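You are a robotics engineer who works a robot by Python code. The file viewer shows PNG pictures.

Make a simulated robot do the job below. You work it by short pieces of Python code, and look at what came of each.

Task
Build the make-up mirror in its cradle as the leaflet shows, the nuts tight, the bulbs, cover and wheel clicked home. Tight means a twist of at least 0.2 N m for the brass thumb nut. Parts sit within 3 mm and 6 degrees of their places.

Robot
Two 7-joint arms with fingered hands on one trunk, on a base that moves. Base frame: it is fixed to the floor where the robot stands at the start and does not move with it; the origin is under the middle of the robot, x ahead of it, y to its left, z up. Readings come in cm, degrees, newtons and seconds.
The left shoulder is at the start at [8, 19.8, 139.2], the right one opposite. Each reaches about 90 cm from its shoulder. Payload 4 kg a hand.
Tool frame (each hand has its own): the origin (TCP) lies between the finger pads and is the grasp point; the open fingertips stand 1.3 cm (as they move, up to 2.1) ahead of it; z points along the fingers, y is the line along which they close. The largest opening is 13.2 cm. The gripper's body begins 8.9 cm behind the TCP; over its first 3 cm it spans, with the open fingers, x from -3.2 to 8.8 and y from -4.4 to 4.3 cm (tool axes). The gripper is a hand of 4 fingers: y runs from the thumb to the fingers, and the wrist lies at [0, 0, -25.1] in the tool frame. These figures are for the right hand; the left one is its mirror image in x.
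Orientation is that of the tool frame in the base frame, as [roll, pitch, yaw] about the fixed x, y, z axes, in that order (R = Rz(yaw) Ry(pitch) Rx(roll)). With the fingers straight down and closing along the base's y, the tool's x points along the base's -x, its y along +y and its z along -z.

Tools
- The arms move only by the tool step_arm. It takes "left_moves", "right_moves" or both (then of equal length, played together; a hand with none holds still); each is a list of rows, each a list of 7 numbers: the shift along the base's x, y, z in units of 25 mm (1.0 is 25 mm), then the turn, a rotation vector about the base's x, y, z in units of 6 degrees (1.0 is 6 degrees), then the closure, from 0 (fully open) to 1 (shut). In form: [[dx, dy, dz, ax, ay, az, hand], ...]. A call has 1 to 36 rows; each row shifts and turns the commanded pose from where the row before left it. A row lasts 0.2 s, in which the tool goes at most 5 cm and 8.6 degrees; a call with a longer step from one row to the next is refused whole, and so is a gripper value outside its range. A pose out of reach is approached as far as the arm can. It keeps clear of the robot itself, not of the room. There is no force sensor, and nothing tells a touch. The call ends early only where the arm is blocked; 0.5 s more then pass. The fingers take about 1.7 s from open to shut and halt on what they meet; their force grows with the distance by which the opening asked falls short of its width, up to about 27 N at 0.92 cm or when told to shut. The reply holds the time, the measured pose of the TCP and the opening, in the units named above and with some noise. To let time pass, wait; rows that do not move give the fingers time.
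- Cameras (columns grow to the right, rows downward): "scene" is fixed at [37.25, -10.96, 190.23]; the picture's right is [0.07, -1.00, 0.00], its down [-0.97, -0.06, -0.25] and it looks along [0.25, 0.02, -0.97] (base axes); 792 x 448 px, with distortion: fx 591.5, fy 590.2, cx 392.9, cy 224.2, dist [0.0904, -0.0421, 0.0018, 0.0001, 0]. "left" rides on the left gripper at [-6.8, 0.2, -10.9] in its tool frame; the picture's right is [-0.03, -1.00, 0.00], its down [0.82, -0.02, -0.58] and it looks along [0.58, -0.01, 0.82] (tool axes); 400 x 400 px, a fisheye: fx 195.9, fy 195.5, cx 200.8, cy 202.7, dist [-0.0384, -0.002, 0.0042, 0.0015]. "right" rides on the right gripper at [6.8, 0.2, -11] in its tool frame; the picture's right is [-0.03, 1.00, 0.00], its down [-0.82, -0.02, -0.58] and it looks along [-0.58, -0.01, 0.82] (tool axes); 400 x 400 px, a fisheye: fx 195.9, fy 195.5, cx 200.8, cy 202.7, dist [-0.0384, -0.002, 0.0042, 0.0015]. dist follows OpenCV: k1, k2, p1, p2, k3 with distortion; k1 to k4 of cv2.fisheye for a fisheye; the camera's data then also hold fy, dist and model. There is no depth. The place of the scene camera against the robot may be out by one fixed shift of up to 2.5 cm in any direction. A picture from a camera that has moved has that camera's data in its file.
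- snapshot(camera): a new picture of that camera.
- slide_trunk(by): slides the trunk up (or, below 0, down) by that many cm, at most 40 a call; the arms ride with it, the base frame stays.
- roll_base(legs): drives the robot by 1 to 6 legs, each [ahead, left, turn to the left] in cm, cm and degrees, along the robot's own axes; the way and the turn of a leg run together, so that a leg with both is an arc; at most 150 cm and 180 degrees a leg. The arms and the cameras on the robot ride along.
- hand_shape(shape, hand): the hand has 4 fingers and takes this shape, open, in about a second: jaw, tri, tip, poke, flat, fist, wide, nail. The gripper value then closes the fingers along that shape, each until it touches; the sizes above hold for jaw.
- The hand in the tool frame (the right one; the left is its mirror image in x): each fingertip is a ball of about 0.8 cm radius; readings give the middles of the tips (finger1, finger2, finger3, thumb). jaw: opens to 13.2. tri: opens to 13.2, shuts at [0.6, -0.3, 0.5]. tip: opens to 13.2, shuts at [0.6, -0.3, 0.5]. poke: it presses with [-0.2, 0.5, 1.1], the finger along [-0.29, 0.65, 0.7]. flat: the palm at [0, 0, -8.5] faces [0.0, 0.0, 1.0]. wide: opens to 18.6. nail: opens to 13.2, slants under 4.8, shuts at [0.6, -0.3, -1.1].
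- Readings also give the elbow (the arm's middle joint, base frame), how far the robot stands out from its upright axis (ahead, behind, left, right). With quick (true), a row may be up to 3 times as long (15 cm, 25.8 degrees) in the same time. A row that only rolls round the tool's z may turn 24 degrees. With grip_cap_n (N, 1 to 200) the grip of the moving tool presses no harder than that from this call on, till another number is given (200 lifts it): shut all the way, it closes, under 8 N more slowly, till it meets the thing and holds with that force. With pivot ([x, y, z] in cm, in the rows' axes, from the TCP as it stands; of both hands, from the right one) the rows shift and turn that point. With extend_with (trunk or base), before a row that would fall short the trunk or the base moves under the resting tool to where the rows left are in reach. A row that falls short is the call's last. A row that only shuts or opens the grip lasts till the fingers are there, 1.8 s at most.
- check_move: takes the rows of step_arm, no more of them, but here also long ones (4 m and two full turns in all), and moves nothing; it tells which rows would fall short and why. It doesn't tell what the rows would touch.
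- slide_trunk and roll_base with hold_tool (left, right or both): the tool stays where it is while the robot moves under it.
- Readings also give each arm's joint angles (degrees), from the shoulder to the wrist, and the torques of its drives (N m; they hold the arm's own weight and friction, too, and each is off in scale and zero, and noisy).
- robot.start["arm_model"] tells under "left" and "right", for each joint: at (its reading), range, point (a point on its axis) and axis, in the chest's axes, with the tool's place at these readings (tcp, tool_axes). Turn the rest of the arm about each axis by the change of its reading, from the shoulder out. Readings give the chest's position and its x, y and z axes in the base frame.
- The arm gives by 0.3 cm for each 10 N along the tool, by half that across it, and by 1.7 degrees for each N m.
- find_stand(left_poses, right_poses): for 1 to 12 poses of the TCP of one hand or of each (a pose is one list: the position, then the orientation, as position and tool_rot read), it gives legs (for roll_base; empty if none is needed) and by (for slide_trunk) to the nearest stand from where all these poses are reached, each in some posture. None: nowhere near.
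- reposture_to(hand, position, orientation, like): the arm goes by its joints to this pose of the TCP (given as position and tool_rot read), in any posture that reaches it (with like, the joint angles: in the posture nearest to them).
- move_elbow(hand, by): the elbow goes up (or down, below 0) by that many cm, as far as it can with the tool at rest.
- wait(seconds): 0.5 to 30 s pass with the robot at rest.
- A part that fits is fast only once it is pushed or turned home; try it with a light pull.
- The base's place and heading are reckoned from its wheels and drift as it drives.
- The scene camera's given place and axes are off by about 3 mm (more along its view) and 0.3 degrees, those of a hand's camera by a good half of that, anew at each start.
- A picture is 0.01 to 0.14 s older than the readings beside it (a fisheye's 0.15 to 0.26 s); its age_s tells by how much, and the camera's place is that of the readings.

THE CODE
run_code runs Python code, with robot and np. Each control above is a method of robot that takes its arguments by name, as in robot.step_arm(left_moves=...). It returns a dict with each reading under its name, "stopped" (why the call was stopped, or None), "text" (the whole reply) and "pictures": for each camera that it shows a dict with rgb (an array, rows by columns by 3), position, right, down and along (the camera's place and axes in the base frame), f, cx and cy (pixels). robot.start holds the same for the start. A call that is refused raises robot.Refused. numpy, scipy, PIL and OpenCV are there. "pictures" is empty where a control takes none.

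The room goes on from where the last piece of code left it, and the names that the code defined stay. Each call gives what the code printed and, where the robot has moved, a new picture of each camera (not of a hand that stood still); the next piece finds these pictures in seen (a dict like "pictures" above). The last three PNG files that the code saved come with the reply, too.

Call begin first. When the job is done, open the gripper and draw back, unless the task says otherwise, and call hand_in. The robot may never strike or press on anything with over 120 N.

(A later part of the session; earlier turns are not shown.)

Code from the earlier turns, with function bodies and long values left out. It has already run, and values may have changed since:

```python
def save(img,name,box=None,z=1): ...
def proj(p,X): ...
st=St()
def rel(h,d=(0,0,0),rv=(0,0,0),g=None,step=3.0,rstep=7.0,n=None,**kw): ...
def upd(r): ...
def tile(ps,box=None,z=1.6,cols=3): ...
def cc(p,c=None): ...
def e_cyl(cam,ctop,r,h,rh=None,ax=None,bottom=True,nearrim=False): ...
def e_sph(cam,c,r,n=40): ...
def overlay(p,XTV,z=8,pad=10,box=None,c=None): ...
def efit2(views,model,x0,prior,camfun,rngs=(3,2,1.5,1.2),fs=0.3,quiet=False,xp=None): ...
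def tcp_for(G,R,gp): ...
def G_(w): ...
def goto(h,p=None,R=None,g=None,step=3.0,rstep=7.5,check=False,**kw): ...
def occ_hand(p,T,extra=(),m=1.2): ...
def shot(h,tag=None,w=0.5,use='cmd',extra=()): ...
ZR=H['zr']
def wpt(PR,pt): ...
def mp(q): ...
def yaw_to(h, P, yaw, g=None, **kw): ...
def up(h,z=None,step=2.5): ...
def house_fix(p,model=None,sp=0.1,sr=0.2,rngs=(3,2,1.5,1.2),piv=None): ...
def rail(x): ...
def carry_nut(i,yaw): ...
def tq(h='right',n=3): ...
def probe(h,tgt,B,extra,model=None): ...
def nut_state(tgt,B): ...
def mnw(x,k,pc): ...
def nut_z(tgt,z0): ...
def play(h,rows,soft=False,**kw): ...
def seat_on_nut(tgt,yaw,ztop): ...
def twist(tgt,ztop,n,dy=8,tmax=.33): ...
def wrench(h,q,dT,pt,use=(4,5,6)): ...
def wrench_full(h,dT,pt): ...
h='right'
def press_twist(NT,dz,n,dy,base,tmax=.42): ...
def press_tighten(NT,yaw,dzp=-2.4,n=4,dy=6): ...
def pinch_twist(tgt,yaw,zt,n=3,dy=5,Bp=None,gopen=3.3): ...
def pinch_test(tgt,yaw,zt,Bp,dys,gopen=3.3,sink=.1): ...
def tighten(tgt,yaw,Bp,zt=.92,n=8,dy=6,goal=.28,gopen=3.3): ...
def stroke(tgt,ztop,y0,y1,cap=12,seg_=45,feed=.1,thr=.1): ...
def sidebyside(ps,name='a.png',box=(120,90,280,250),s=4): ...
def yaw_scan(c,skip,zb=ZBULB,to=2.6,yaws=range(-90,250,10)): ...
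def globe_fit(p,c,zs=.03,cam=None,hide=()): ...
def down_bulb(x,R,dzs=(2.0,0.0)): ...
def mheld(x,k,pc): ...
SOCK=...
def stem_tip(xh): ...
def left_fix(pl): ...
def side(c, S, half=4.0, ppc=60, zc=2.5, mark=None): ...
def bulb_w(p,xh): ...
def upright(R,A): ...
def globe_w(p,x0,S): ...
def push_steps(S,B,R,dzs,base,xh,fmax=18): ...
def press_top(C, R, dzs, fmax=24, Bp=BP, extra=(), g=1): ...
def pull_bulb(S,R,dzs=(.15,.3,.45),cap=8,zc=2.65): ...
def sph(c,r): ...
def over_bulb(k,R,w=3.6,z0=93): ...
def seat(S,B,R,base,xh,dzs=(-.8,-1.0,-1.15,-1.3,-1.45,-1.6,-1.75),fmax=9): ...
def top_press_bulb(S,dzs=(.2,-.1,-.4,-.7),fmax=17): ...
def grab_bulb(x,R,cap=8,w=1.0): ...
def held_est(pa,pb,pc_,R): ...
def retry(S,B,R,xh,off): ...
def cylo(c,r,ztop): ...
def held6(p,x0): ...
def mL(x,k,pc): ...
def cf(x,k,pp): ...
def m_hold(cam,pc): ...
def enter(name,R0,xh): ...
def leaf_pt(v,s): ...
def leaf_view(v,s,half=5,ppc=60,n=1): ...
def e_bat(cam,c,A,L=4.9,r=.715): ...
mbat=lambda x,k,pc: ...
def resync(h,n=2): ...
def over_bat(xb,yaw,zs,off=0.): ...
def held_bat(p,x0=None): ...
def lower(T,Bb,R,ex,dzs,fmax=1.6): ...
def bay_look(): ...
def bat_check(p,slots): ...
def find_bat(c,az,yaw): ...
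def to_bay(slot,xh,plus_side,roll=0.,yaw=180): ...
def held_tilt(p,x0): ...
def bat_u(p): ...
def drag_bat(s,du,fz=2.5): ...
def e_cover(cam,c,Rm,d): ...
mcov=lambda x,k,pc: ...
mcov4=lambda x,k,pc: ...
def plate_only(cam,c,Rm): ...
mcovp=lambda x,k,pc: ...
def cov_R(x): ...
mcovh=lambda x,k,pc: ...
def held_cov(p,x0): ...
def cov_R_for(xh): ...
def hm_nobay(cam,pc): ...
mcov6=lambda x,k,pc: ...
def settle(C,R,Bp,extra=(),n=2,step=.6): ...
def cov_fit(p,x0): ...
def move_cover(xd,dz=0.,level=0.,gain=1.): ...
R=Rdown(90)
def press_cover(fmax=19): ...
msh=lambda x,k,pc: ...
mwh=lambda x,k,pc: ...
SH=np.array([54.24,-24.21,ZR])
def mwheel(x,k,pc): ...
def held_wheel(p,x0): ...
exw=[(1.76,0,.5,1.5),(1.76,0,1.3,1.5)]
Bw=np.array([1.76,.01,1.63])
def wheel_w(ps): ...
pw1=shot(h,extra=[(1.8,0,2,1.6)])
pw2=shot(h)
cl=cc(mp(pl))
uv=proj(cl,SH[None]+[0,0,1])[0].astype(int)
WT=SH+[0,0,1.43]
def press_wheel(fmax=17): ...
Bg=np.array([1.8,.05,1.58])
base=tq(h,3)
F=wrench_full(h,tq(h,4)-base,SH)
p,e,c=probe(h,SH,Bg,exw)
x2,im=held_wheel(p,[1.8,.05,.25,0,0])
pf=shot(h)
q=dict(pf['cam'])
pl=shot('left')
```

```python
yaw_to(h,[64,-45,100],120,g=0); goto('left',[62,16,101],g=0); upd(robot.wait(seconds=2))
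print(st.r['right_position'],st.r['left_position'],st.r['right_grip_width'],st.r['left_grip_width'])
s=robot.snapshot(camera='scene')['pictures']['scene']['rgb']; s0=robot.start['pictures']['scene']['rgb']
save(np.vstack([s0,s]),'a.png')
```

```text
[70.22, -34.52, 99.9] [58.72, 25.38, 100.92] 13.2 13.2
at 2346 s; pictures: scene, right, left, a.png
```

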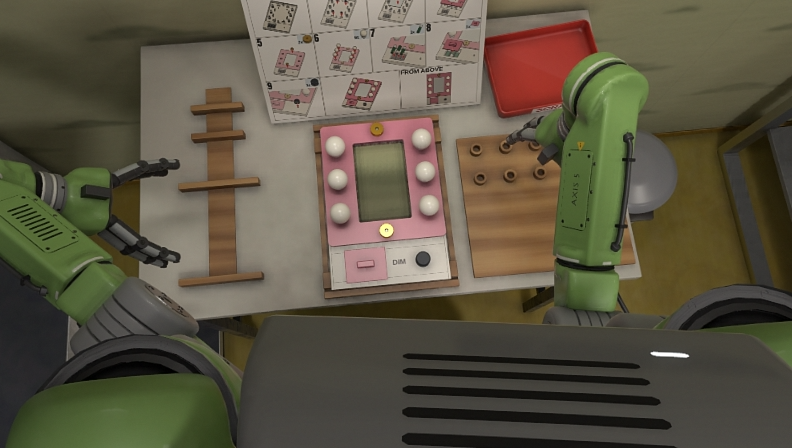

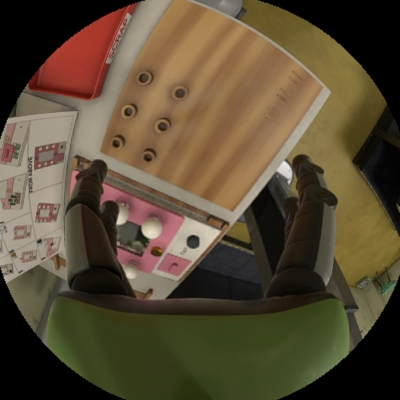

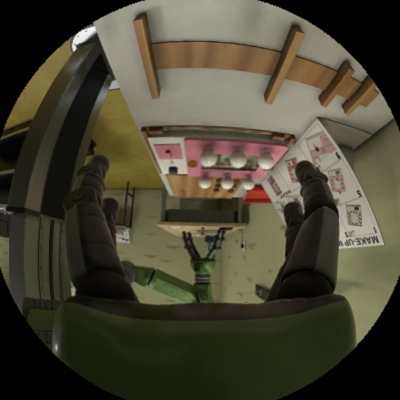

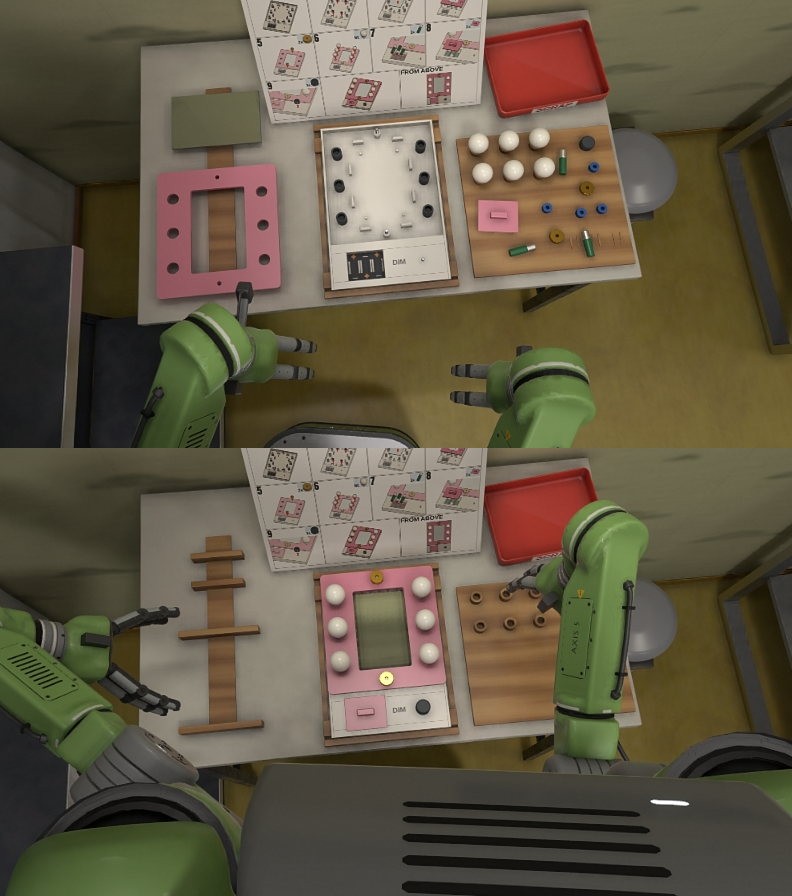

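Request:
hand_in()

```text
Handed in.
```

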